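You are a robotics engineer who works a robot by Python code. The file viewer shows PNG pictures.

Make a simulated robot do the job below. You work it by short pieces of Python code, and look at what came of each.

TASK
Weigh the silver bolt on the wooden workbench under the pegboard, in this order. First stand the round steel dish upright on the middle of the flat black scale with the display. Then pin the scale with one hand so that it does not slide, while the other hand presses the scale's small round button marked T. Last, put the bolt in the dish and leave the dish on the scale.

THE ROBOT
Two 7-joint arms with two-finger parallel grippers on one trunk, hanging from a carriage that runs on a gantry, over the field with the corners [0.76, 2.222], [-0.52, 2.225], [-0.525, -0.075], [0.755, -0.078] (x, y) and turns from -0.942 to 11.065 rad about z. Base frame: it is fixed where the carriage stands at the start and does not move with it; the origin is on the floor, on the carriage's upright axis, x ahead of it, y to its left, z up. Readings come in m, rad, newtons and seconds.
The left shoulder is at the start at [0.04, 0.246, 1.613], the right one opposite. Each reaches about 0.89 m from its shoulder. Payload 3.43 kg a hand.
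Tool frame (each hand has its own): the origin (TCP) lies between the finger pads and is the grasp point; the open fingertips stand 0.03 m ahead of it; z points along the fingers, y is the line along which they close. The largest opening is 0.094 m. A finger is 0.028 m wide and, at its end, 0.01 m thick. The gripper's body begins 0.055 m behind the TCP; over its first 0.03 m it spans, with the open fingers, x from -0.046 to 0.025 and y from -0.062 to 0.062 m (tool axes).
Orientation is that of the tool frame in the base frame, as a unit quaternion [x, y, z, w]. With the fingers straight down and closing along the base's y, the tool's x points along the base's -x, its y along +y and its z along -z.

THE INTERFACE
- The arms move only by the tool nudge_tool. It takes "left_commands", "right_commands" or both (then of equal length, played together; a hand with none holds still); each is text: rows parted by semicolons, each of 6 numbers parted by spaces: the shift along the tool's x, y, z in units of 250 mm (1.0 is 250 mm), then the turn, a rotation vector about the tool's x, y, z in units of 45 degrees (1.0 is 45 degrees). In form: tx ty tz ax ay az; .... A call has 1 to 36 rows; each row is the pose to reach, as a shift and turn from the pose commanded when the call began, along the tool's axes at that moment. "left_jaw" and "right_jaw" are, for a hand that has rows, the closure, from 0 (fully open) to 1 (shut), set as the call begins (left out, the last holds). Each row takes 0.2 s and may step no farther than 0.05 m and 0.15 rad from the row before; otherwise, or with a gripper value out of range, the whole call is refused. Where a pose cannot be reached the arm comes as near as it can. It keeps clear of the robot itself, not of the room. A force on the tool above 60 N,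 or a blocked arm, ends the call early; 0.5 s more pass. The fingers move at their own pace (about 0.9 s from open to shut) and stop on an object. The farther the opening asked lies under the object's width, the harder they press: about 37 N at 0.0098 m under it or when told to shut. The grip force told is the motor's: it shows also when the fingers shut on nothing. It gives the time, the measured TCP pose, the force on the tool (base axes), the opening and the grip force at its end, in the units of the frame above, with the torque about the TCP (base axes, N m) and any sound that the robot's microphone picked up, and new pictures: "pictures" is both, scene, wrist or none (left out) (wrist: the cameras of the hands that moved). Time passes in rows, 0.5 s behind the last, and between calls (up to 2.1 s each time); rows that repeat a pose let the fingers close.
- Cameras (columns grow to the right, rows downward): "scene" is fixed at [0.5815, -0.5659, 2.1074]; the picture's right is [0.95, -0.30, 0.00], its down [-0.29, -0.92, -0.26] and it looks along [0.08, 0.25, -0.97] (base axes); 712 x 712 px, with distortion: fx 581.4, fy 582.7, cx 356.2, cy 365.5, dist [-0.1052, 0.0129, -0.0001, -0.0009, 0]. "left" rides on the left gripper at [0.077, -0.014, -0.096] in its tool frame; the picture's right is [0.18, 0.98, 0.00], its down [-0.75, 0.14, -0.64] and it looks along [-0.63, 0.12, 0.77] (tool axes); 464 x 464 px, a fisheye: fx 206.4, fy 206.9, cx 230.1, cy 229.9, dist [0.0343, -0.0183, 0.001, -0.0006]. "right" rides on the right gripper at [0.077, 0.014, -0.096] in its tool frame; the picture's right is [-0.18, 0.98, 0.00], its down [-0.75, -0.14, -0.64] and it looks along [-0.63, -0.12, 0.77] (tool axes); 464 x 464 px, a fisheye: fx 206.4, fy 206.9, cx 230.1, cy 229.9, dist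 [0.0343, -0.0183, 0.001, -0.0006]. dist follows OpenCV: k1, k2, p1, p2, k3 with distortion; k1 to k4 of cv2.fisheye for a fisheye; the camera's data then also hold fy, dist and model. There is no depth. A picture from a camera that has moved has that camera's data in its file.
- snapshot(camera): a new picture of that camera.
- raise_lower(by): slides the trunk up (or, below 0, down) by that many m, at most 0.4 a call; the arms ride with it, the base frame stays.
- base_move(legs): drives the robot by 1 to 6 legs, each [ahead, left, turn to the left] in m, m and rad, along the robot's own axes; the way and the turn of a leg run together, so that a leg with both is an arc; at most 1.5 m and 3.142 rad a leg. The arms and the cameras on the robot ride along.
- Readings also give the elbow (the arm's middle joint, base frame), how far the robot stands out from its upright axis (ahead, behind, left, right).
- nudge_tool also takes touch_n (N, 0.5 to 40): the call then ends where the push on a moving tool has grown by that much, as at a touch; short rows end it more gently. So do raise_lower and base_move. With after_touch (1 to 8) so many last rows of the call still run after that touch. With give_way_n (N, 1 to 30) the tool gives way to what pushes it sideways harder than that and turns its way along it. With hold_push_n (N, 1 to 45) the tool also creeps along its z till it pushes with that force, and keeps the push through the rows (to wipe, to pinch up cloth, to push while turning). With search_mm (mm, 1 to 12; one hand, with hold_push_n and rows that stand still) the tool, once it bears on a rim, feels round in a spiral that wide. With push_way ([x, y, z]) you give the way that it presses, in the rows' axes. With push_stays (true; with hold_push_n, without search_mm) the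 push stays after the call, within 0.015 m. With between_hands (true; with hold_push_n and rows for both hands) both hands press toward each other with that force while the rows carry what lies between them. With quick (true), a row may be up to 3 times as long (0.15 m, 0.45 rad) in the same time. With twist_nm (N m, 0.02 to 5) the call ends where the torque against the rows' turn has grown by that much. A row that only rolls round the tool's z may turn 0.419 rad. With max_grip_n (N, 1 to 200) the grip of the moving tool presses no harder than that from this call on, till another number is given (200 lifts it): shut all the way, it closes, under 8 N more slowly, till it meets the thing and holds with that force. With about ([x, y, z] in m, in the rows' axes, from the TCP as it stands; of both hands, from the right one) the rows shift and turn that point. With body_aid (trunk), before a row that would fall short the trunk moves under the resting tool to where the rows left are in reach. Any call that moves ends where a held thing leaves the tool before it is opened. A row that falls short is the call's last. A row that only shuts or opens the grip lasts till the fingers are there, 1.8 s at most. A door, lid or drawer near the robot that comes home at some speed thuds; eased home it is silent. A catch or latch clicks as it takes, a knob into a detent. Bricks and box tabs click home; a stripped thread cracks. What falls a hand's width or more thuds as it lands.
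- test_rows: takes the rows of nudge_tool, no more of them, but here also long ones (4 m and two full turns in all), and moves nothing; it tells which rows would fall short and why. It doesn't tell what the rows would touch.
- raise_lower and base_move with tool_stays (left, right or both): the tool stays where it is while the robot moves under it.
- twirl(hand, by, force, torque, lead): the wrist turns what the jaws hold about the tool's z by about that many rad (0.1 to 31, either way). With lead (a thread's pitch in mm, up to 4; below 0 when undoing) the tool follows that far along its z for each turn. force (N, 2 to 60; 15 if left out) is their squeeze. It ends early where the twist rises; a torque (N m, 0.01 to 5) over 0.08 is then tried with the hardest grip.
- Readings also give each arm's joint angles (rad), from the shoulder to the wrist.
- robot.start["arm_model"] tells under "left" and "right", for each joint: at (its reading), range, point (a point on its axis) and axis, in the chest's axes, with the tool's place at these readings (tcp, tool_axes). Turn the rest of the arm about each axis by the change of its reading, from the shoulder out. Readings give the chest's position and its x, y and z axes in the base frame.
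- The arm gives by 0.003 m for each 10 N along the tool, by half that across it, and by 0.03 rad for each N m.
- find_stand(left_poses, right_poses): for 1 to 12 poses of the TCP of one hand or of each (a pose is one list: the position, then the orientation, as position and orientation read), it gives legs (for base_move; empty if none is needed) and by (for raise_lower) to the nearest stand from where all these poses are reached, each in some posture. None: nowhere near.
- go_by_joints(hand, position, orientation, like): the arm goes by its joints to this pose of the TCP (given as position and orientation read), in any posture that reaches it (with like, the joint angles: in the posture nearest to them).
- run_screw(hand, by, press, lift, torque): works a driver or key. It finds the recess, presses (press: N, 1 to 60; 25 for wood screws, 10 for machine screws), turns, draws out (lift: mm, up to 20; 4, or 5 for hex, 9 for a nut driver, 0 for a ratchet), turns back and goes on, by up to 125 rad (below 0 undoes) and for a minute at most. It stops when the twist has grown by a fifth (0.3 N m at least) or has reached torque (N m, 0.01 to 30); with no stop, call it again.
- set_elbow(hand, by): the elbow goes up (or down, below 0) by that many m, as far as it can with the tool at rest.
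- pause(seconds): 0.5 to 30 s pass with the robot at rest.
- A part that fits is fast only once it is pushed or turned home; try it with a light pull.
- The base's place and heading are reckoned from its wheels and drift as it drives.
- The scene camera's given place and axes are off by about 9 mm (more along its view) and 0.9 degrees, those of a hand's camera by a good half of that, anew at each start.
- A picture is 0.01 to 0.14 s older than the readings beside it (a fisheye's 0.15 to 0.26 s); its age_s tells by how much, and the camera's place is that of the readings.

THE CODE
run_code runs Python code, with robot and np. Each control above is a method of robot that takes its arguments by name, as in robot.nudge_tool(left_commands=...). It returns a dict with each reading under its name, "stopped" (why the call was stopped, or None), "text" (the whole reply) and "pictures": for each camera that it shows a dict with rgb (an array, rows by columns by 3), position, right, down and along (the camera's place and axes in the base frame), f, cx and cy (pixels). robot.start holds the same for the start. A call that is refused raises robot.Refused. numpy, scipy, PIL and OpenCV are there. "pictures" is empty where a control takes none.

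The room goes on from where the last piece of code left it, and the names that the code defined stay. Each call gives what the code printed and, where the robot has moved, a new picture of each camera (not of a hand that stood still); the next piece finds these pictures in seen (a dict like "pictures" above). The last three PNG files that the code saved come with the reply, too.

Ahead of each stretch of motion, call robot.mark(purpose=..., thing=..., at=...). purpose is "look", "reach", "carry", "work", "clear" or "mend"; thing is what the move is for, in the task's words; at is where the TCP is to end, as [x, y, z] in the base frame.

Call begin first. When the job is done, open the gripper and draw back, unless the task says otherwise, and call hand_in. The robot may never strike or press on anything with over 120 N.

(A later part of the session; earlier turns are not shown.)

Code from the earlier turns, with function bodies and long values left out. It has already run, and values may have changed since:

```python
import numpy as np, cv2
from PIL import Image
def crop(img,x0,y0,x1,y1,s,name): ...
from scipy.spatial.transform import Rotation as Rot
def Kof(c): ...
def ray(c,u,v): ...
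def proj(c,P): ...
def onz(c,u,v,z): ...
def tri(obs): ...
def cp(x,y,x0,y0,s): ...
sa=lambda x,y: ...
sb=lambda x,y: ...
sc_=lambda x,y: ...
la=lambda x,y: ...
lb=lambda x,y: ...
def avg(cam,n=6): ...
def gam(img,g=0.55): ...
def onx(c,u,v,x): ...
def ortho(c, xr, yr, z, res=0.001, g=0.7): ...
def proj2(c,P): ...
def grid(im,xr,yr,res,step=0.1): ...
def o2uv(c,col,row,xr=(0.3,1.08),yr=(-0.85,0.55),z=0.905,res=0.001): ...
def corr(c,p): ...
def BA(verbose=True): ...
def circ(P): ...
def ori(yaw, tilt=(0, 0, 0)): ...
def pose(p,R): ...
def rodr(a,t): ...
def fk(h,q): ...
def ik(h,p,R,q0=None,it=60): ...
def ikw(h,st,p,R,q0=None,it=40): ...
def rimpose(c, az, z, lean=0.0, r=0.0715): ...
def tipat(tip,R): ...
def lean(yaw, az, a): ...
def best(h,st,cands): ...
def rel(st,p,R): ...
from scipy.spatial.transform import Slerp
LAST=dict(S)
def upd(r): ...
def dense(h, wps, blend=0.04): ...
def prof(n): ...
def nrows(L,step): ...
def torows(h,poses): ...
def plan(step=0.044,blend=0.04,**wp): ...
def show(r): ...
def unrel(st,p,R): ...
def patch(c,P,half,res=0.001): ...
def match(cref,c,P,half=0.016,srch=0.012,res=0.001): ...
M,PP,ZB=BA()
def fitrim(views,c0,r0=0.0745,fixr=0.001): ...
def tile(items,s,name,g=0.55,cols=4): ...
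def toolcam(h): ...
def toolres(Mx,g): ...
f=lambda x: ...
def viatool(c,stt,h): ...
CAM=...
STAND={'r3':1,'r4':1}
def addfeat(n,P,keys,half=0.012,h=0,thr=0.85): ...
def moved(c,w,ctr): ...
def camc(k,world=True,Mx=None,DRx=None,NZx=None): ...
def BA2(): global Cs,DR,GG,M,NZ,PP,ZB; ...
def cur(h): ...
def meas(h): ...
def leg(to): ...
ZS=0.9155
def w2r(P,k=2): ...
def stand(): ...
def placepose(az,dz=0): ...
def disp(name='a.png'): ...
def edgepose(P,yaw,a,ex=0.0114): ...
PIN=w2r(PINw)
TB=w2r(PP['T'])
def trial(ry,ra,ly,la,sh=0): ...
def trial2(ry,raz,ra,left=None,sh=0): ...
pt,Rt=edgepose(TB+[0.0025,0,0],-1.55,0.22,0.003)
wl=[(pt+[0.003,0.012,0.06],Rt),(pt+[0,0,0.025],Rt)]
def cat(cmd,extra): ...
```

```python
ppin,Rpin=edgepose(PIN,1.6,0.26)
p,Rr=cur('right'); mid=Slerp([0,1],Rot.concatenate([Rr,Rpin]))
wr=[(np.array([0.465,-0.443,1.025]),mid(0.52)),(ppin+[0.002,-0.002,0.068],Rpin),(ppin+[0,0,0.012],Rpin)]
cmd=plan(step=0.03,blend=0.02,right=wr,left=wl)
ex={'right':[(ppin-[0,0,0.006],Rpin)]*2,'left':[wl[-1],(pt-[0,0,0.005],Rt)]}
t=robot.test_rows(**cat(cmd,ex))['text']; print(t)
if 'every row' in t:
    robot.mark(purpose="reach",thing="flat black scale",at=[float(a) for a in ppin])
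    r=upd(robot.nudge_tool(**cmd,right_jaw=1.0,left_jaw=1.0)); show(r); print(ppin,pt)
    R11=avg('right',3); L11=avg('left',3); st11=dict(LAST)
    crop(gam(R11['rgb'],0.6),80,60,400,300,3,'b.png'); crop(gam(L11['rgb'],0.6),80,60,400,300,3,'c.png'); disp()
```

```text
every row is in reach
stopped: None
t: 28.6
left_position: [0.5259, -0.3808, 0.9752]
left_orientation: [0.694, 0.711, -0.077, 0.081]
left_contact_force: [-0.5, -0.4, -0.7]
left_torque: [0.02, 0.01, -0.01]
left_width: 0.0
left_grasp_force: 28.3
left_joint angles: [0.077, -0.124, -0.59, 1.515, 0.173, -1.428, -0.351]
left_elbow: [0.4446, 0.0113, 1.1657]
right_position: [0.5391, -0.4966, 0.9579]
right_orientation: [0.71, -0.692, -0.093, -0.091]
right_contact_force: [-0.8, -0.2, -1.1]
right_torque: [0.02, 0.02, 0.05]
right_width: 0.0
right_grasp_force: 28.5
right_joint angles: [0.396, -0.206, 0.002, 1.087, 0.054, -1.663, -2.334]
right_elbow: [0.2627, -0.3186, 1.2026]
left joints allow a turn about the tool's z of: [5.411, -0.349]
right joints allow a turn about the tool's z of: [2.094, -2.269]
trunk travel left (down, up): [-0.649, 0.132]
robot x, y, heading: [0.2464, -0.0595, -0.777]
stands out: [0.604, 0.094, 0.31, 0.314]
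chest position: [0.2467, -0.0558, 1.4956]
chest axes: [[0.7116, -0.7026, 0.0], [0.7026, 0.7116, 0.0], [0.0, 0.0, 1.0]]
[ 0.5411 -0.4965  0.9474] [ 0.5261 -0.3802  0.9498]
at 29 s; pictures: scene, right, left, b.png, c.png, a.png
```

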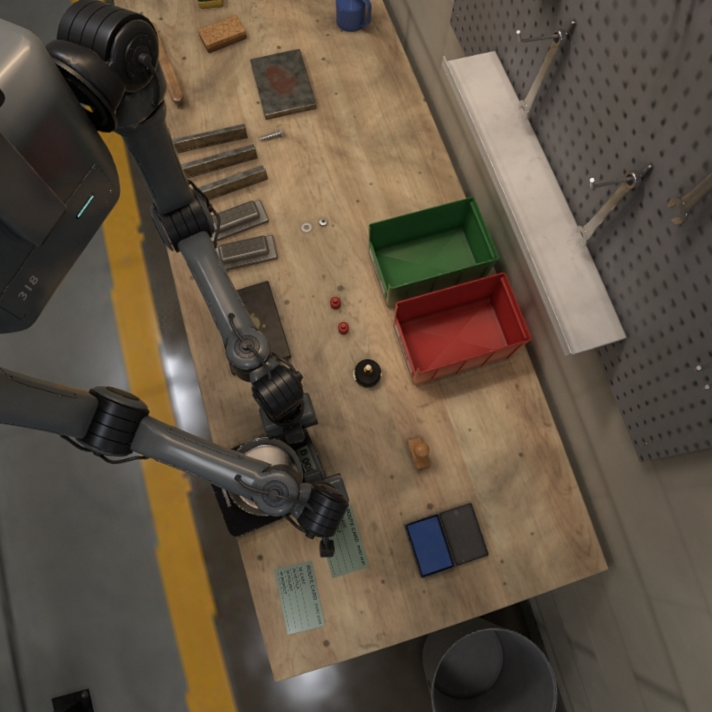

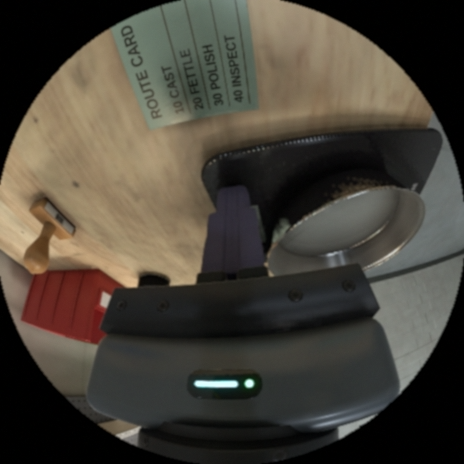

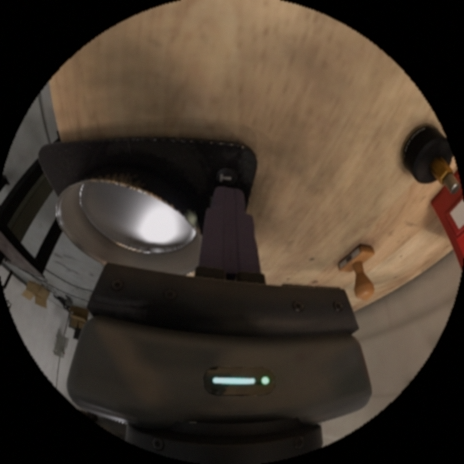

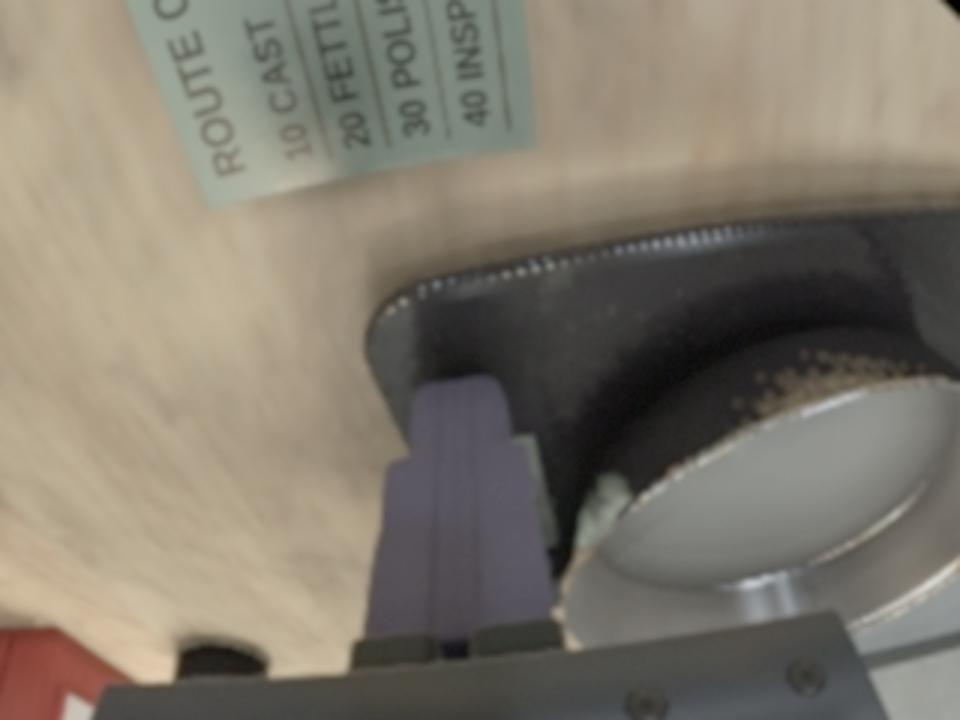

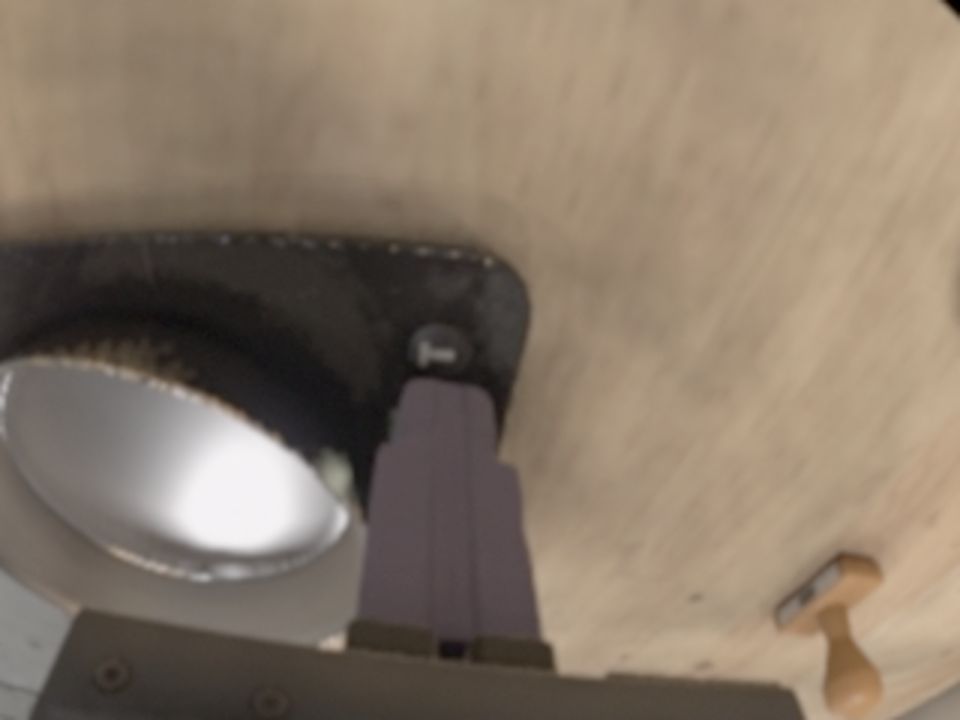

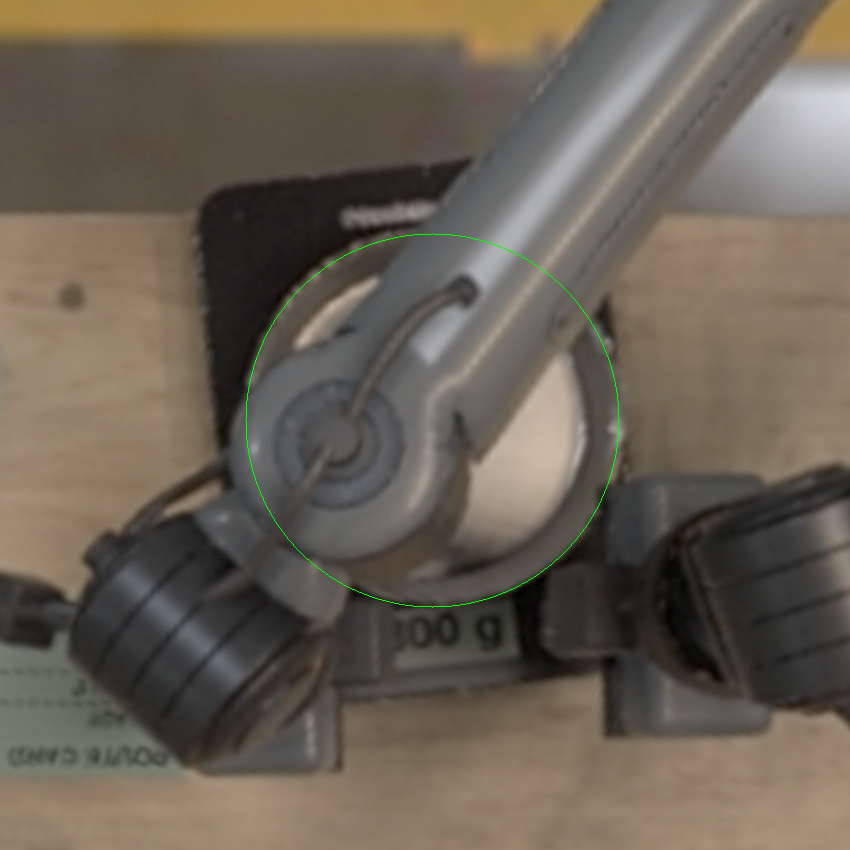

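```python
CAM['l11']=viatool(L11,st11,'left'); STAND['l11']=2
print('T from left cam',onz(camc('l11',False),*cp(439,351,80,60,3),0.9195),TB)
p,Rr=cur('right'); way=[float(a) for a in Rr.inv().apply([0,0,-1])]
robot.mark(purpose="work",thing="flat black scale",at=[float(a) for a in ppin])
r=upd(robot.nudge_tool(right_commands='; '.join(['0 0 0 0 0 0']*6),hold_push_n=6,push_way=way,push_stays=True)); show(r)
def disp2(name='a.png'):
    c=corr(avg('scene',3),M['s']); xr=(0.48,0.59);yr=(-0.53,-0.35)
    Image.fromarray(ortho(c,xr,yr,ZS,0.00025)[::-1,::-1].copy()).save(name)
disp2()
```

```text
T from left cam [ 0.5254 -0.384   0.9195] [ 0.5237 -0.3838  0.9199]
stopped: None
t: 30.0
left_position: [0.5257, -0.3806, 0.975]
left_orientation: [0.694, 0.711, -0.077, 0.081]
left_contact_force: [-0.7, -0.4, 0.1]
left_mean force: [0.28, -0.4, -0.13]
left_torque: [0.02, 0.01, -0.02]
left_width: 0.0
left_grasp_force: 28.2
left_joint angles: [0.077, -0.124, -0.59, 1.515, 0.173, -1.426, -0.351]
left_elbow: [0.4446, 0.0113, 1.1657]
right_position: [0.541, -0.496, 0.95]
right_orientation: [0.71, -0.692, -0.094, -0.091]
right_contact_force: [-3.4, 2.9, 8.5]
right_mean force: [-0.61, 0.72, 2.78]
right_still pressing with: 6
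right_torque: [0.03, 0.09, -0.01]
right_width: 0.0
right_grasp_force: 28.8
right_joint angles: [0.407, -0.206, 0.009, 1.051, 0.049, -1.637, -2.334]
right_elbow: [0.2649, -0.3217, 1.2057]
right joints allow a turn about the tool's z of: [1.571, -3.316]
trunk travel left (down, up): [-0.649, 0.132]
robot x, y, heading: [0.2463, -0.0595, -0.777]
stands out: [0.605, 0.094, 0.31, 0.314]
chest position: [0.2465, -0.0558, 1.4957]
chest axes: [[0.7116, -0.7026, -0.0001], [0.7026, 0.7116, -0.0001], [0.0001, 0.0, 1.0]]
at 30 s; pictures: scene, right, a.png
```

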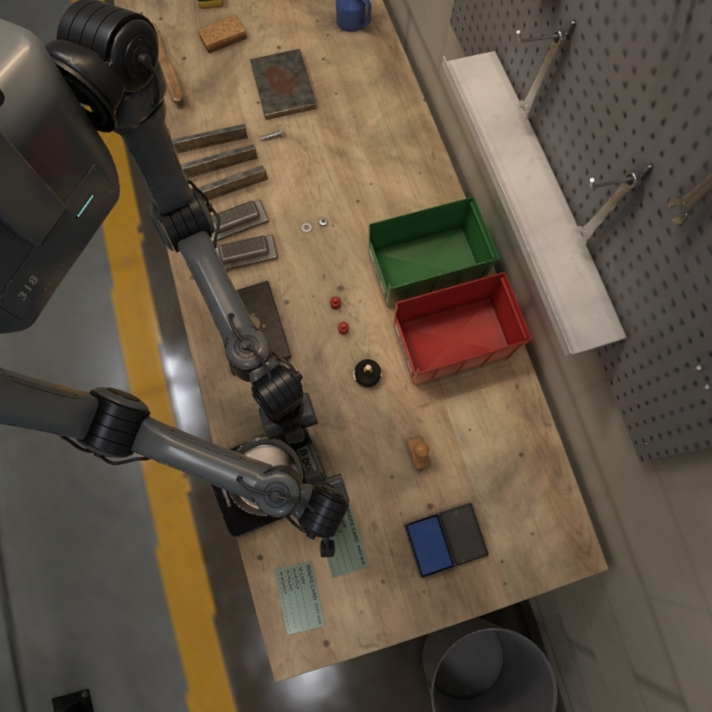

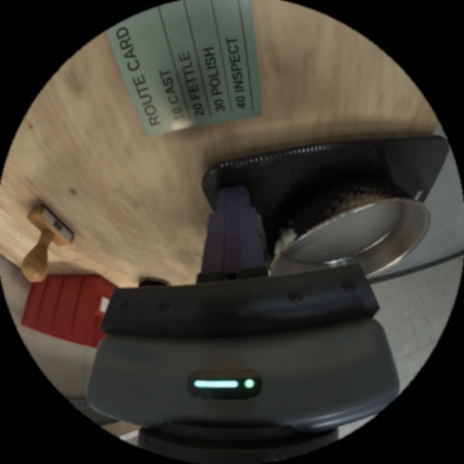

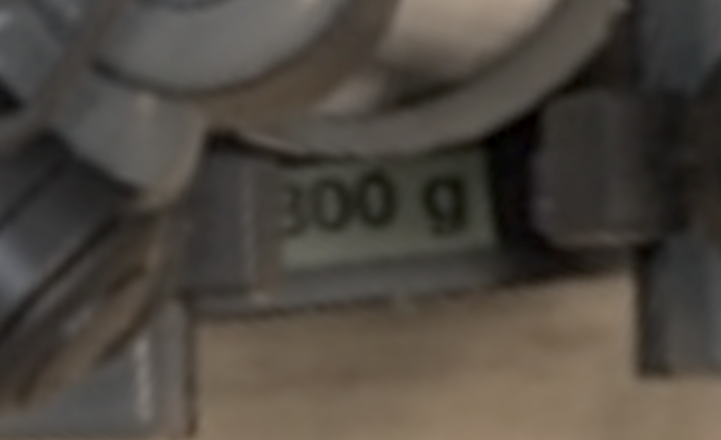

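```python
p,Rr=cur('left')
dz=[-0.005,-0.010,-0.015,-0.019,-0.0215,-0.0235,-0.0255,-0.0275,-0.0295,-0.0315,-0.0315,-0.021,-0.008]
robot.mark(purpose="work",thing="small round button marked T",at=[float(a) for a in pt])
r=upd(robot.nudge_tool(left_commands=torows('left',[(p+[0,0,d],Rr) for d in dz]),touch_n=6,after_touch=3)); show(r)
disp2(); L12=avg('left',2); crop(gam(L12['rgb'],0.6),130,100,330,260,5,'c.png')
```

```text
stopped: None
t: 33.4
left_position: [0.5271, -0.3811, 0.9744]
left_orientation: [0.694, 0.711, -0.077, 0.081]
left_contact_force: [0.5, -0.4, -0.3]
left_torque: [-0.02, -0.01, -0.01]
left_width: 0.0
left_grasp_force: 27.8
left_joint angles: [0.075, -0.124, -0.59, 1.513, 0.169, -1.424, -0.346]
left_elbow: [0.4446, 0.0113, 1.1657]
right_position: [0.5412, -0.4962, 0.9501]
right_orientation: [0.71, -0.692, -0.094, -0.09]
right_contact_force: [-1.1, 1.9, 6.8]
right_still pressing with: 6
right_torque: [0.03, 0.02, -0.02]
right_width: 0.0
right_grasp_force: 28.7
right_joint angles: [0.407, -0.204, 0.009, 1.051, 0.049, -1.637, -2.332]
right_elbow: [0.2649, -0.3217, 1.2057]
left joints allow a turn about the tool's z of: [3.316, -0.524]
a touch in row 9; it went on from row 11
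trunk travel left (down, up): [-0.649, 0.132]
robot x, y, heading: [0.2464, -0.0595, -0.777]
stands out: [0.605, 0.094, 0.31, 0.314]
chest position: [0.2467, -0.0558, 1.4956]
chest axes: [[0.7116, -0.7026, 0.0], [0.7026, 0.7116, 0.0], [0.0, 0.0, 1.0]]
heard: click
at 33 s; pictures: scene, a.png, c.png
```

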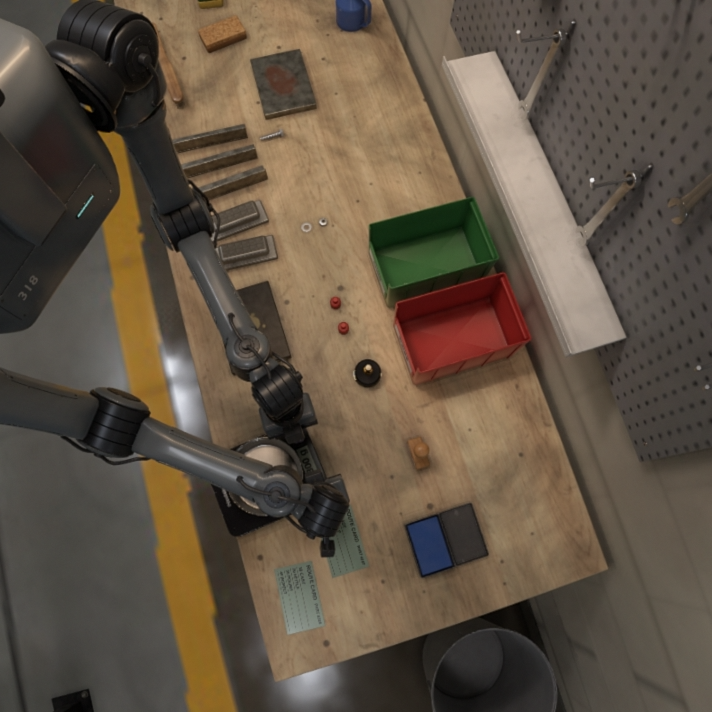

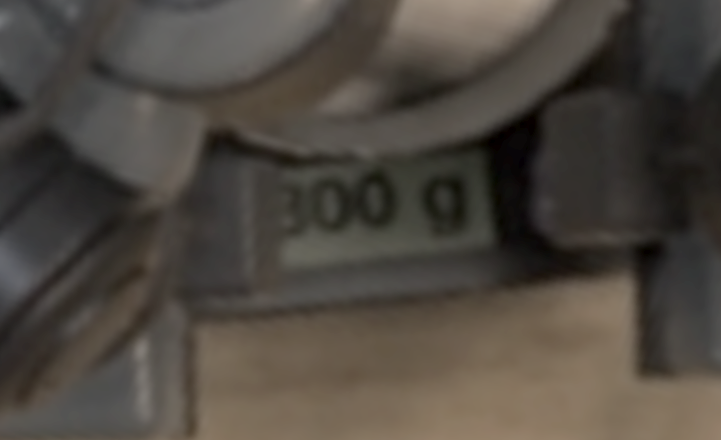

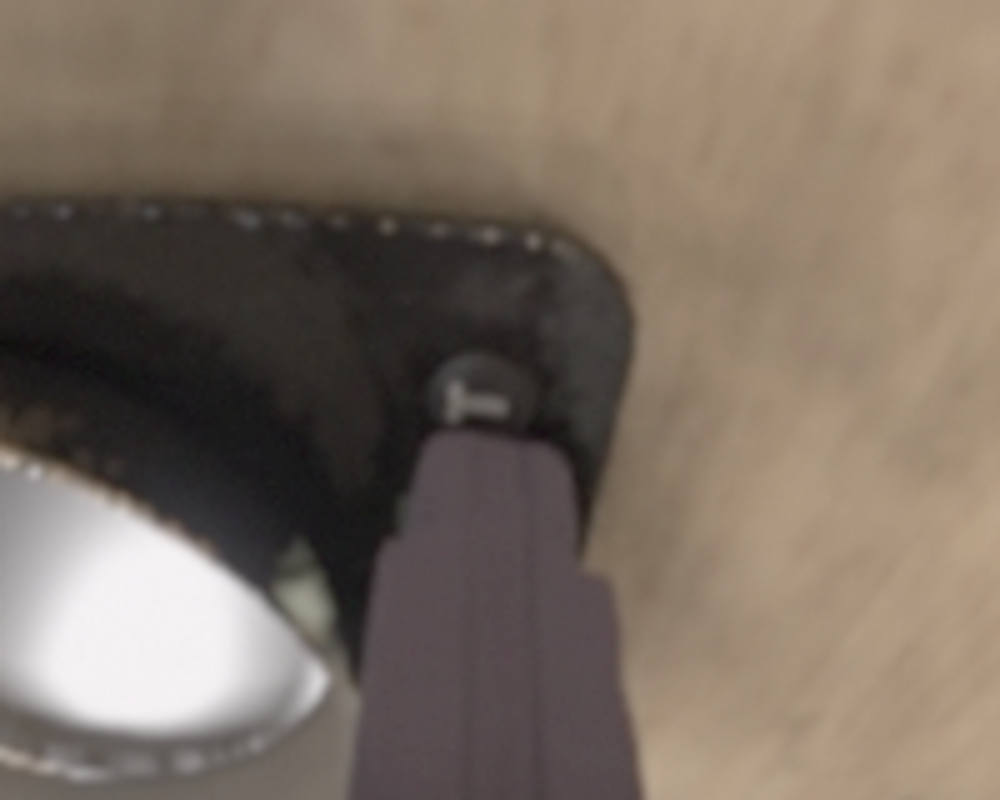

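```python
r=upd(robot.pause(seconds=1.0)); print(r['t'],r['right_mean force'],r['text'].splitlines()[-1]); disp2()
```

```text
34.4 [-0.38, 1.89, 6.48] chest axes: [[0.7116, -0.7026, 0.0001], [0.7026, 0.7116, 0.0], [-0.0001, 0.0001, 1.0]]
at 34 s; pictures: scene, a.png
```

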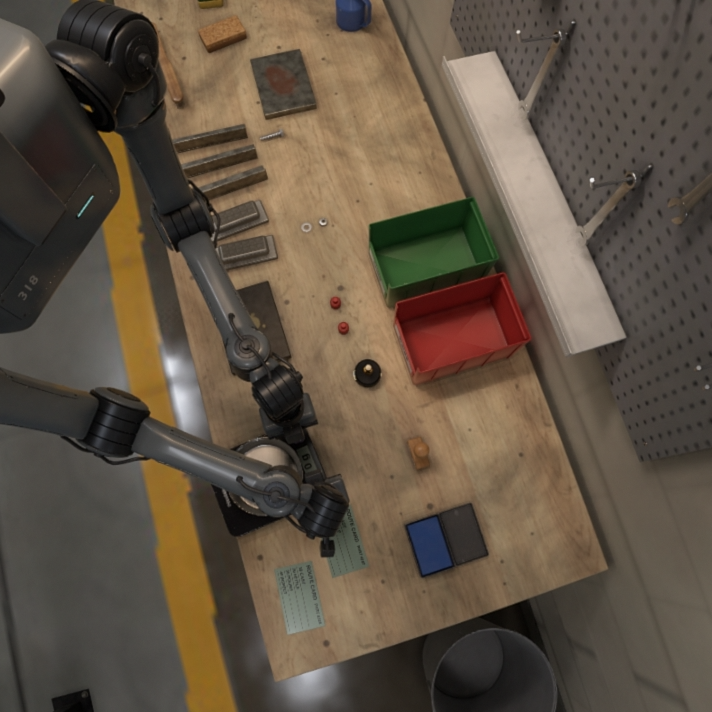

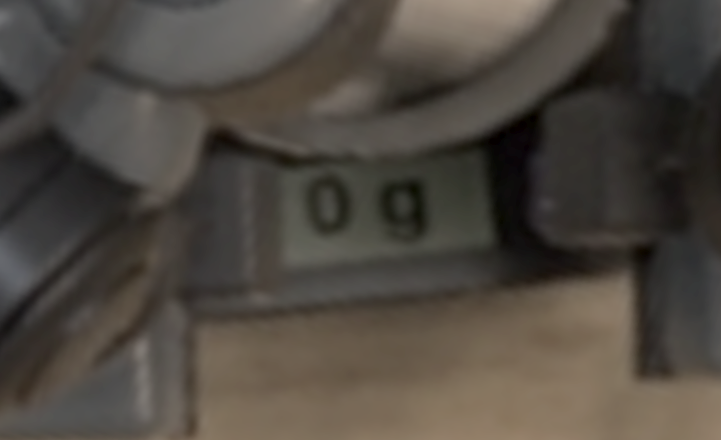

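```python
bt,bh=w2r(PP['btip']),w2r(PP['bhead']); byaw=np.arctan2(bh[1]-bt[1],bh[0]-bt[0]); BG=bt+0.62*(bh-bt); print(bt,bh,byaw,BG)
Rb=ori(byaw); pb=np.array([BG[0],BG[1],ZB+0.0325])
pl,Rl=cur('left'); pr,Rr=cur('right'); ml=Slerp([0,1],Rot.concatenate([Rl,Rb]))
wl=[(pl+[0.002,0.006,0.04],Rl),(np.array([0.60,-0.22,1.04]),ml(0.25)),(np.array([0.68,0.03,1.04]),ml(0.6)),(np.array([0.672,0.27,1.03]),ml(0.95)),(pb+[0,0,0.06],Rb)]
Rclr=lean(0.7,2.9,0.15)
wr=[(pr+[0.003,-0.005,0.075],Rr),(np.array([0.40,-0.64,1.07]),Rclr)]
def plan2(spec):
    # spec: hand -> (waypoints, step, blend); the hand that is done first stands still
    Pz={}
    for h,(w,step,bl) in spec.items():
        f,L=dense(h,w,bl); Pz[h]=[f(min(t*L,L)) for t in prof(nrows(L,step))]
    n=max(len(v) for v in Pz.values())
    return {h+'_commands':torows(h,v+[v[-1]]*(n-len(v))) for h,v in Pz.items()},Pz
cmd,Pz=plan2({'left':(wl,0.046,0.03),'right':(wr,0.032,0.02)})
print(len(Pz['left']),len(Pz['right']))
print(robot.test_rows(**cat(cmd,{'left':[(pb,Rb)],'right':[wr[-1]]}))['text'])
q=LAST['left_joint angles']
for p,R in Pz['left'][::2]+[(pb,Rb)]:
    q,e,mg,pts=ikw('left',stand(),p,R,q); print(p,np.round(q,2),round(e,3),round(mg,2),pts[3])
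for p,R in Pz['right'][:5]: print(p)
```

```text
[0.6283 0.3289 0.9068] [0.6807 0.3255 0.9127] -0.0642731279522871 [0.6608 0.3268 0.9105]
19 14
every row is in reach
[ 0.5283 -0.3787  0.9926] [ 0.07 -0.1  -0.58  1.58  0.05 -1.48 -0.24] 0.0 0.3 [0.4478 0.017  1.163 ]
[ 0.5541 -0.3211  1.0234] [-0.03 -0.02 -0.54  1.82  0.16 -1.6  -0.27] 0.0 0.38 [0.4451 0.0601 1.1566]
[ 0.5914 -0.2386  1.0368] [-0.16  0.09 -0.45  2.02  0.37 -1.67 -0.35] 0.0 0.33 [0.4415 0.1168 1.1567]
[ 0.6216 -0.1524  1.04  ] [-0.3   0.15 -0.31  2.17  0.58 -1.7  -0.48] 0.0 0.31 [0.4256 0.1676 1.1656]
[ 0.6496 -0.0652  1.04  ] [-0.43  0.11 -0.09  2.25  0.75 -1.72 -0.68] 0.0 0.27 [0.3924 0.1927 1.1767]
[0.676  0.0223 1.0398] [-0.48  0.    0.2   2.26  0.83 -1.76 -0.88] 0.0 0.24 [0.3612 0.1838 1.1809]
[0.6772 0.1132 1.0365] [-0.49 -0.11  0.49  2.25  0.9  -1.8  -1.06] 0.0 0.21 [0.3366 0.1654 1.1835]
[0.6742 0.2047 1.0327] [-0.4  -0.18  0.83  2.17  0.86 -1.84 -1.18] 0.0 0.16 [0.3401 0.1384 1.1768]
[0.6677 0.2913 1.0152] [-0.24 -0.19  1.19  2.02  0.73 -1.82 -1.24] 0.0 0.19 [0.3734 0.1122 1.1645]
[0.6608 0.3268 0.9911] [-0.15 -0.17  1.35  1.91  0.69 -1.75 -1.32] 0.0 0.23 [0.3969 0.1004 1.1595]
[0.6608 0.3268 0.9311] [-0.01 -0.16  1.46  1.72  0.74 -1.56 -1.49] 0.0 0.24 [0.4311 0.0704 1.1563]
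[ 0.5417 -0.497   0.9627]
[ 0.5427 -0.4987  0.9881]
[ 0.5425 -0.502   1.0172]
[ 0.5319 -0.5131  1.0288]
[ 0.5171 -0.5272  1.0334]
at 34 s; pictures: scene
```

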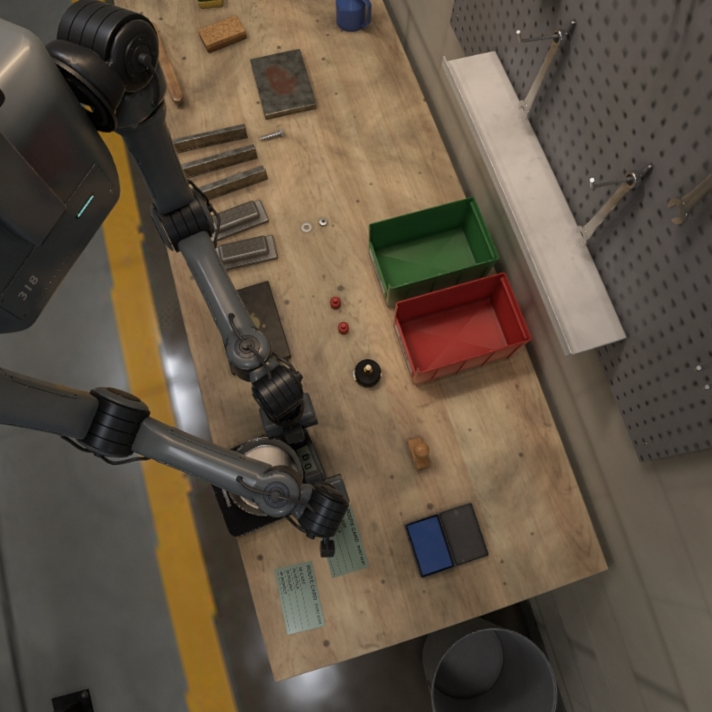

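```python
robot.mark(purpose="reach",thing="silver bolt",at=[float(a) for a in pb])
r=upd(robot.nudge_tool(**cmd)); show(r)
L13=avg('left',3); st13=dict(LAST); CAM['l13']=viatool(L13,st13,'left'); STAND['l13']=2
xr=(0.56,0.76);yr=(0.22,0.44)
Image.fromarray(grid(ortho(camc('l13',False),xr,yr,ZB+0.007,0.00025),xr,yr,0.00025,0.02)).save('b.png'); disp()
```

```text
stopped: None
t: 38.7
left_position: [0.6617, 0.3263, 0.9941]
left_orientation: [0.034, 0.999, 0.003, -0.002]
left_contact_force: [0.5, -0.7, -0.5]
left_torque: [-0.03, -0.01, -0.03]
left_width: 0.0
left_grasp_force: 27.9
left_joint angles: [-0.208, -0.148, 1.264, 1.909, 0.848, -1.77, -1.389]
left_elbow: [0.3911, 0.1185, 1.162]
right_position: [0.3996, -0.6402, 1.0689]
right_orientation: [-0.345, 0.936, -0.042, 0.06]
right_contact_force: [0.7, -0.2, -0.1]
right_torque: [0.04, 0.03, -0.03]
right_width: 0.0
right_grasp_force: 29.2
right_joint angles: [0.243, 0.014, 0.117, 1.651, 0.344, -1.787, -1.934]
right_elbow: [0.1752, -0.3446, 1.1739]
left joints allow a turn about the tool's z of: [2.793, -0.698]
right joints allow a turn about the tool's z of: [1.396, -2.094]
trunk travel left (down, up): [-0.649, 0.132]
robot x, y, heading: [0.2464, -0.0595, -0.777]
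stands out: [0.56, 0.094, 0.616, 0.419]
chest position: [0.2466, -0.0558, 1.4957]
chest axes: [[0.7116, -0.7026, 0.0], [0.7026, 0.7116, 0.0], [0.0, 0.0, 1.0]]
at 39 s; pictures: scene, right, left, b.png, a.png
```

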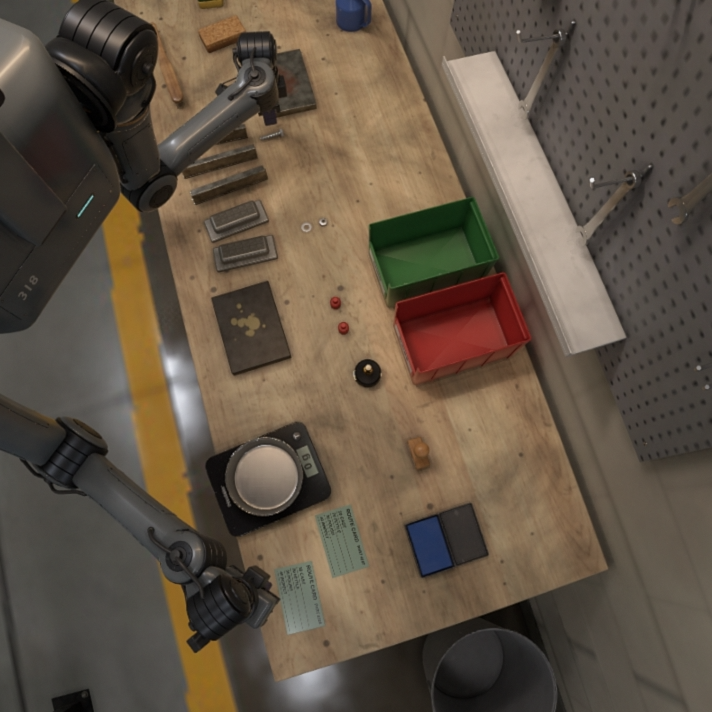

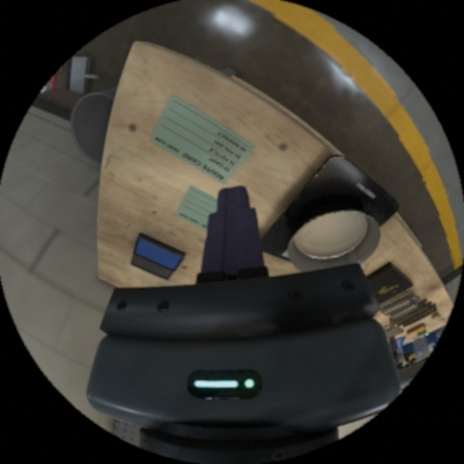

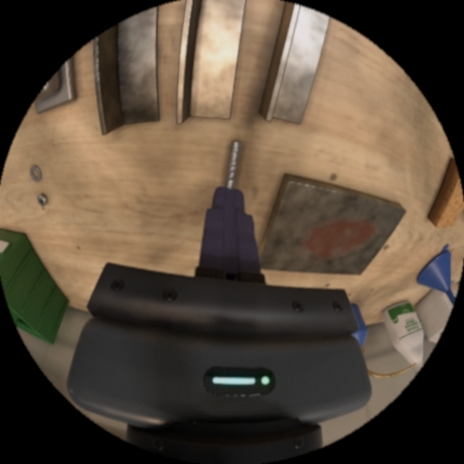

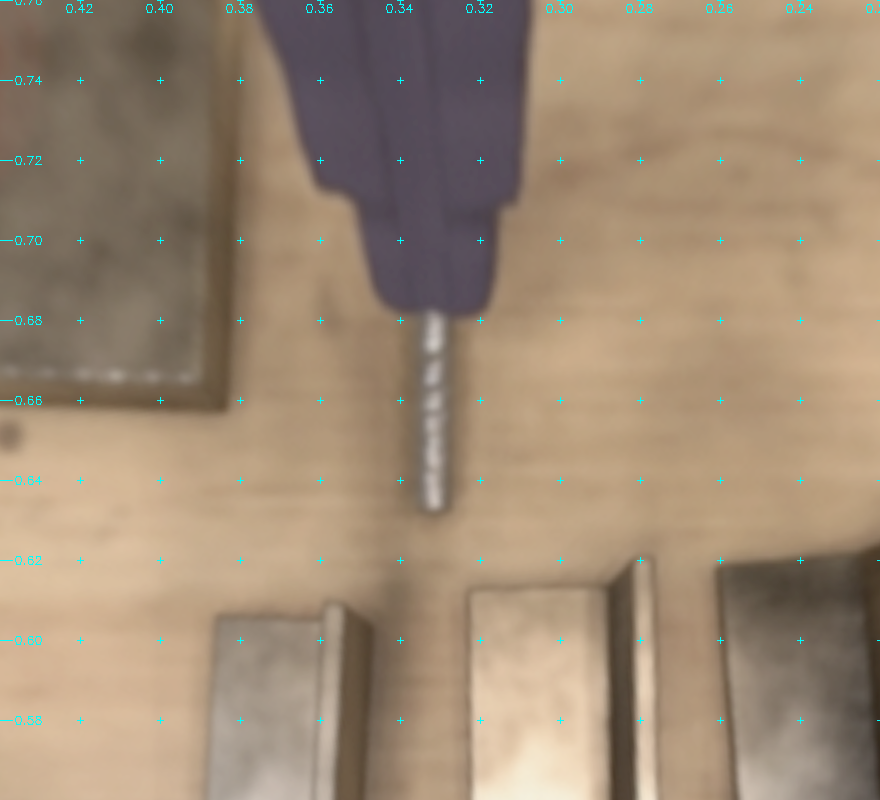

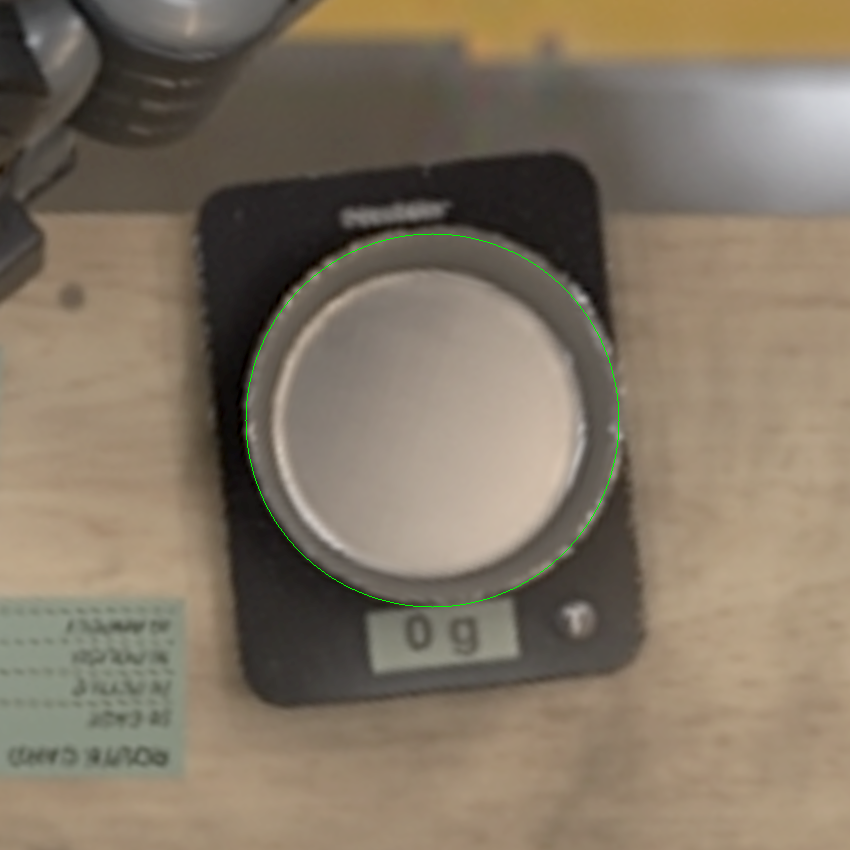

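```python
Rb=ori(-0.03); pb=np.array([0.662,0.329,0.934])
cmd=plan(step=0.018,left=[(pb,Rb)]); n=cmd['left_commands'].count(';')+1
robot.mark(purpose="reach",thing="silver bolt",at=[0.662,0.329,0.931])
r=upd(robot.nudge_tool(**cmd,left_jaw=0.62,right_commands='; '.join(['0 0 0 0 0 0']*n),right_jaw=0.0)); print(n,r['stopped'],r['left_position'],r['left_contact_force'],r['left_width'])
L14=avg('left',3); st14=dict(LAST); CAM['l14']=viatool(L14,st14,'left'); STAND['l14']=2
xr=(0.56,0.76);yr=(0.22,0.44)
Image.fromarray(grid(ortho(camc('l14',False),xr,yr,ZB+0.007,0.00025),xr,yr,0.00025,0.02)).save('b.png')
crop(gam(L14['rgb'],0.7),130,80,350,300,4,'c.png')
```

```text
6 None [0.662, 0.3279, 0.9337] [-0.1, -0.6, -0.4] 0.0358
at 40 s; pictures: scene, right, left, b.png, c.png
```

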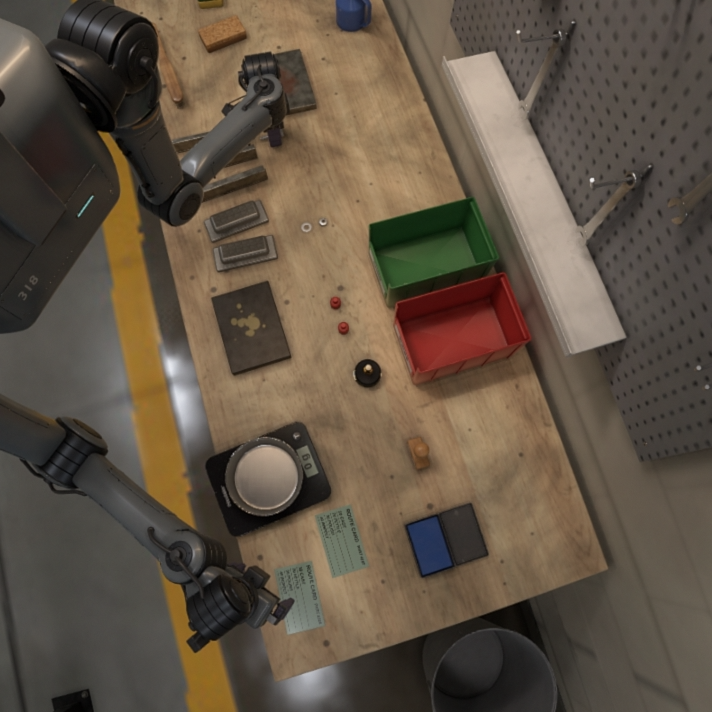

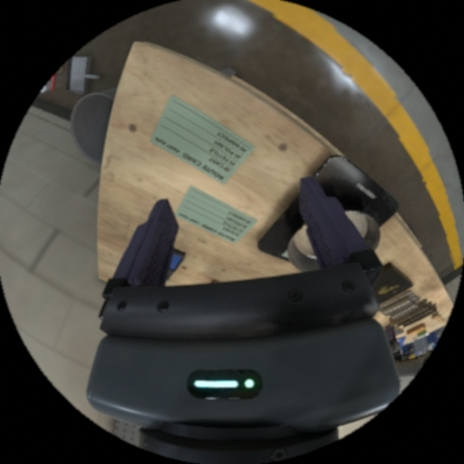

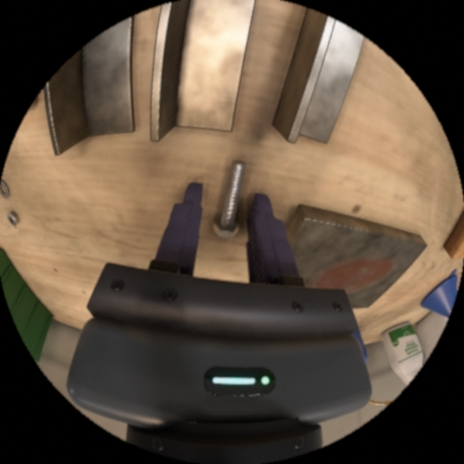

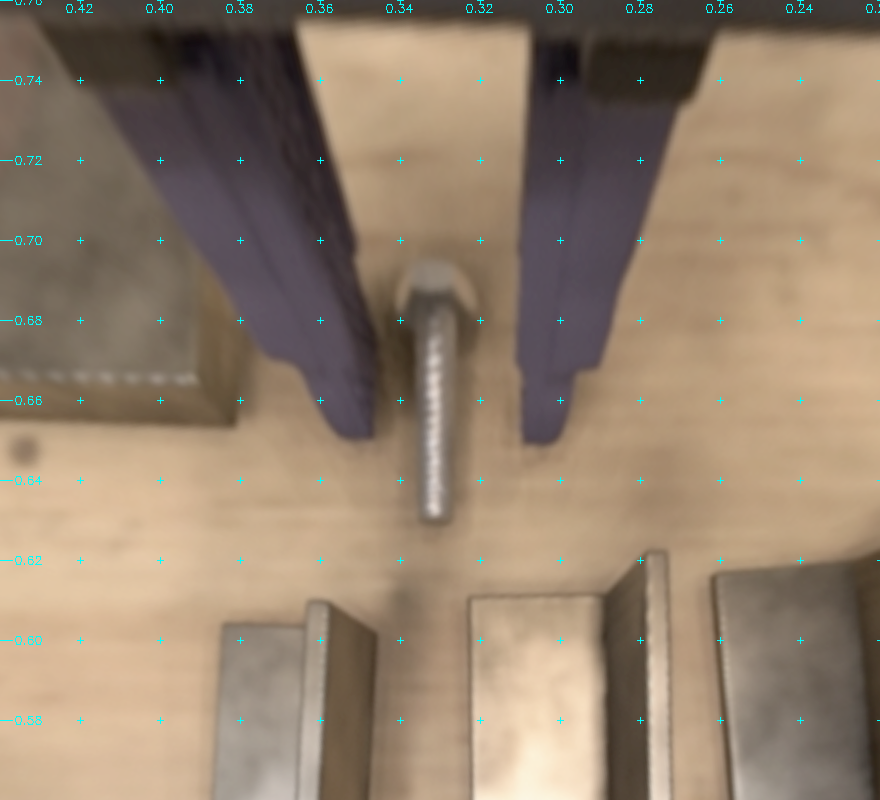

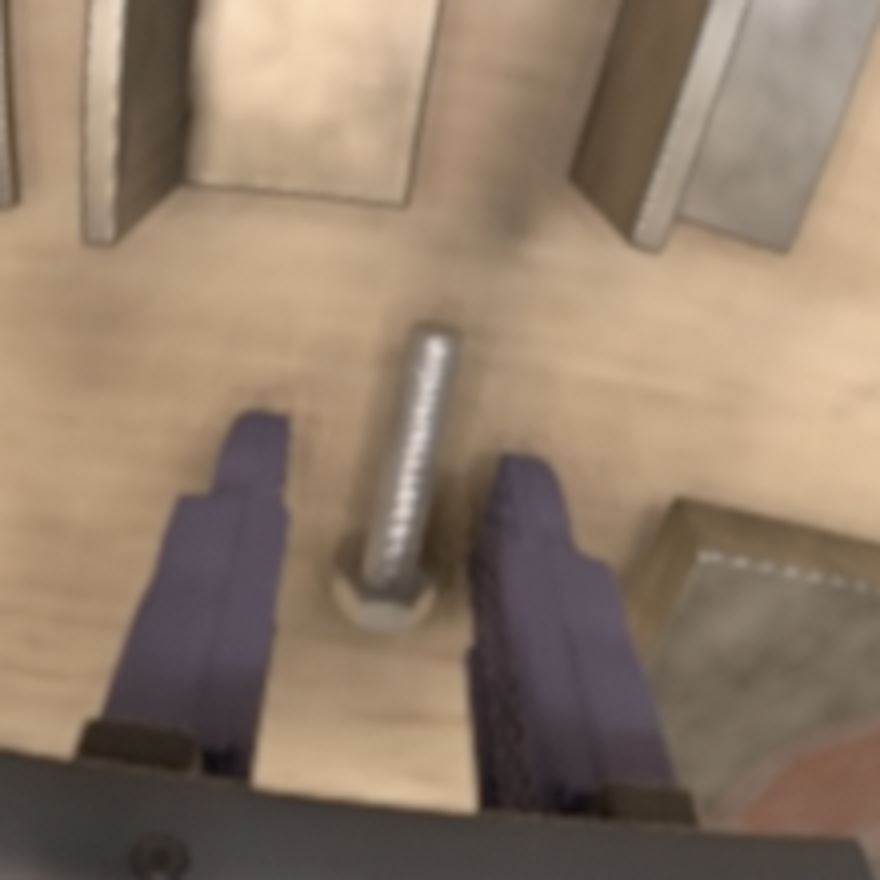

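```python
p,Rr=cur('left'); q=np.array([0.6615,0.331,0.9316]); Rq=ori(-0.01)
robot.mark(purpose="reach",thing="silver bolt",at=[float(a) for a in q])
r=upd(robot.nudge_tool(left_commands=torows('left',[(q,Rq)]*4),left_jaw=1.0)); print(r['stopped'],r['left_position'],r['left_contact_force'],r['left_width'],r['left_grasp_force'])
L15=avg('left',2); crop(gam(L15['rgb'],0.7),130,80,350,300,4,'c.png')
# plan the carry
DISH=w2r(np.array([0.4465,-0.4465]))
pl,Rl=cur('left')
Rd=lean(-1.0,1.5,0.10); pd=np.r_[DISH+[0.003,0.008],0.9175+0.004+0.0325]
ml=Slerp([0,1],Rot.concatenate([Rl,Rd]))
wl=[(pl+[0.002,0,0.085],Rl),(np.array([0.67,0.10,1.035]),ml(0.3)),(np.array([0.60,-0.18,1.04]),ml(0.65)),(pd+[0.012,0.03,0.085],Rd),(pd+[0,0,0.06],Rd)]
cmd=plan(step=0.046,blend=0.03,left=wl); print(cmd['left_commands'].count(';')+1)
print(robot.test_rows(**cat(cmd,{'left':[(pd-[0,0,0.004],Rd),(pd+[0.01,0.03,0.1],Rd)]}))['text'])
for R in (Rd,lean(-1.0,1.5,0.2),lean(-1.0,1.5,0.0)):
    q,e,mg,pts=ikw('left',stand(),pd,R,st11['left_joint angles']); print(np.round(q,2),e,mg)
```

```text
None [0.6619, 0.3305, 0.9317] [0.2, 0.5, 0.6] 0.0083 37.9
22
left hand would fall short: row 9, 20, 21, 22, 23, 24 (row 9: the arm would meet the robot's body; short by 0.023 m and 0.035 rad; another posture of the arm reaches the last pose; with body_aid the robot looks for a place from which the rows are in reach)
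[ 0.25 -0.26 -0.75  1.17  0.05 -1.43  0.51] 7.850462293418876e-17 0.13894581177787757
[ 0.2  -0.22 -0.75  1.25 -0.   -1.35  0.55] 5.551115123125783e-17 0.18368171241400846
[ 0.3  -0.31 -0.75  1.07  0.08 -1.5   0.5 ] 1.3597399555105182e-16 0.09532769179449047
at 41 s; pictures: scene, left, c.png
```

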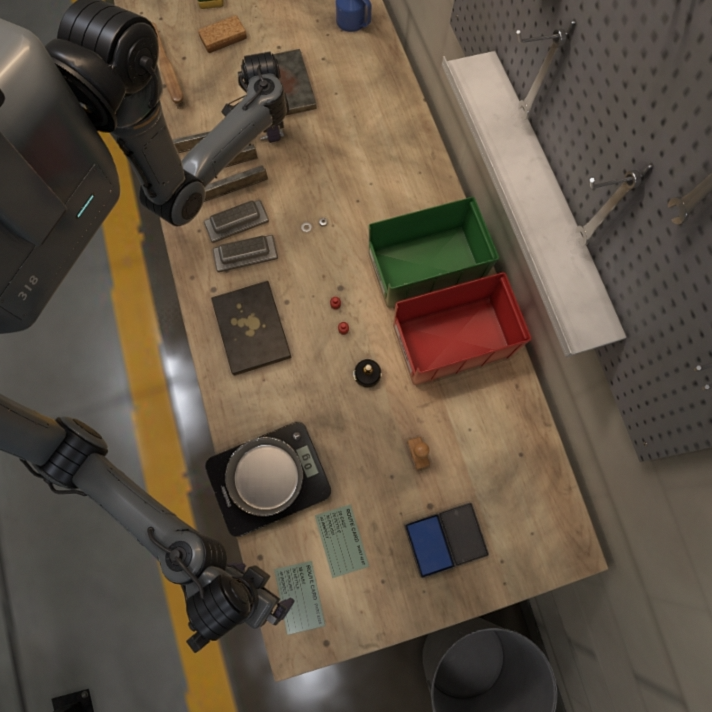

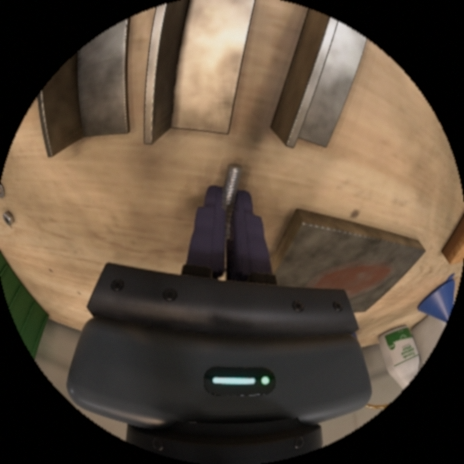

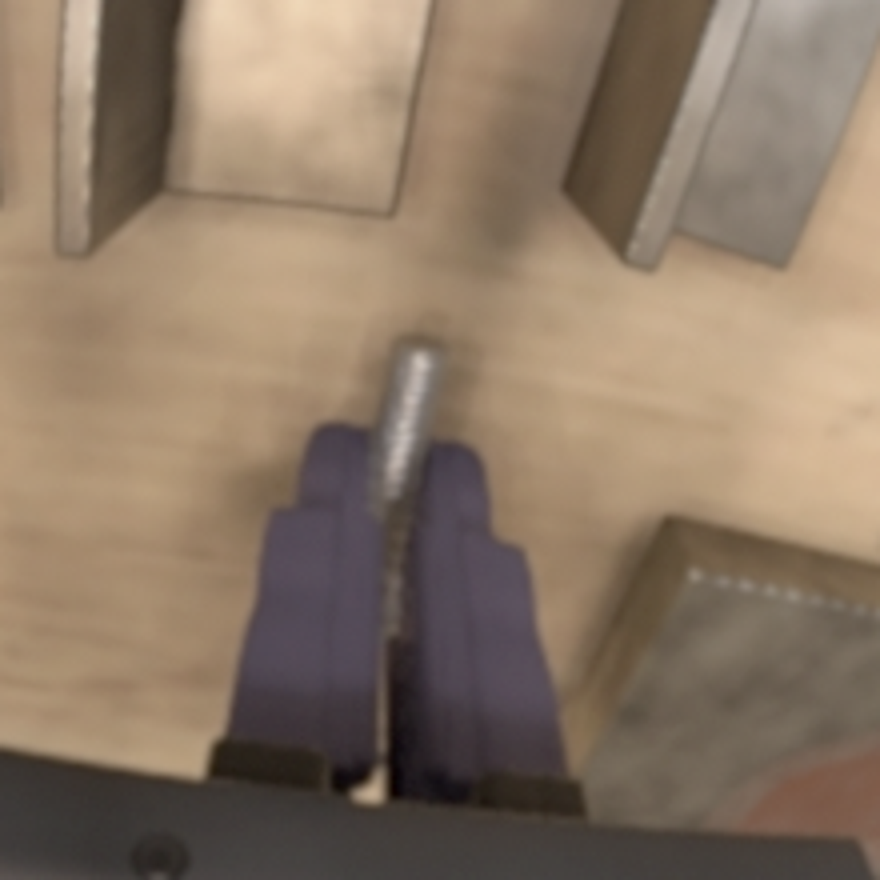

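```python
def carry(yaw,a,xm,off,zc=1.03,step=0.046):
    Rd=lean(yaw,yaw+np.pi/2,a); tip=np.r_[DISH+off,0.9175+0.004+0.005]; pd=tipat(tip,Rd)
    ml=Slerp([0,1],Rot.concatenate([Rl,Rd]))
    wl=[(pl+[0.003,0,0.075],Rl),(np.array([xm,0.13,zc]),ml(0.3)),(np.array([xm-0.06,-0.15,zc+0.005]),ml(0.7)),(pd+[0.02,0.035,0.075],Rd),(pd+[0,0.004,0.045],Rd)]
    cmd=plan(step=step,blend=0.03,left=wl)
    t=robot.test_rows(**cat(cmd,{'left':[(pd-[0,0,0.004],Rd),(pd+[0.01,0.03,0.08],Rd)]}))['text']
    return cmd,pd,Rd,t
for a in [(0,0.25,0.70,(0.005,0.012)),(-0.3,0.25,0.70,(0.005,0.012)),(-0.3,0.25,0.73,(0.005,0.012)),(-0.6,0.25,0.72,(0.01,0.012)),(0,0.35,0.72,(0.005,0.015)),(-0.3,0.35,0.70,(0.01,0.018))]:
    c,pd,Rd,t=carry(*a); print(a,c['left_commands'].count(';')+1,t[:140])
```

```text
(0, 0.25, 0.7, (0.005, 0.012)) 22 left hand would fall short: row 7, 8, 9, 10, 11, 12, 13, 14, 15, 16, 17, 18, 19, 20, 21, 22, 23, 24 (row 7: the arm would meet the robot's b
(-0.3, 0.25, 0.7, (0.005, 0.012)) 22 left hand would fall short: row 7, 8, 9, 10, 11, 12, 13, 14, 15, 16, 17, 18, 19, 20, 21, 22, 23, 24 (row 7: the arm would meet the robot's b
(-0.3, 0.25, 0.73, (0.005, 0.012)) 23 left hand would fall short: row 7, 8, 9, 10, 11, 12, 13, 14, 15, 16, 17, 18, 19, 20, 21, 22, 23, 24, 25 (row 7: the arm would meet the robot
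(-0.6, 0.25, 0.72, (0.01, 0.012)) 22 left hand would fall short: row 7, 8, 9, 10, 11, 12, 13, 14, 15, 16, 17, 18, 19, 20, 21, 22, 23, 24 (row 7: the arm would meet the robot's b
(0, 0.35, 0.72, (0.005, 0.015)) 22 left hand would fall short: row 6, 7, 8, 9, 10, 11, 12, 13, 14, 15, 16, 17, 18, 19, 20, 21, 22, 23, 24 (row 6: the arm would meet the robot'
(-0.3, 0.35, 0.7, (0.01, 0.018)) 22 left hand would fall short: row 7, 8, 9, 10, 11, 12, 13, 14, 15, 16, 17, 18, 19, 20, 21, 22, 23, 24 (row 7: the arm would meet the robot's b
at 41 s; pictures: scene
```

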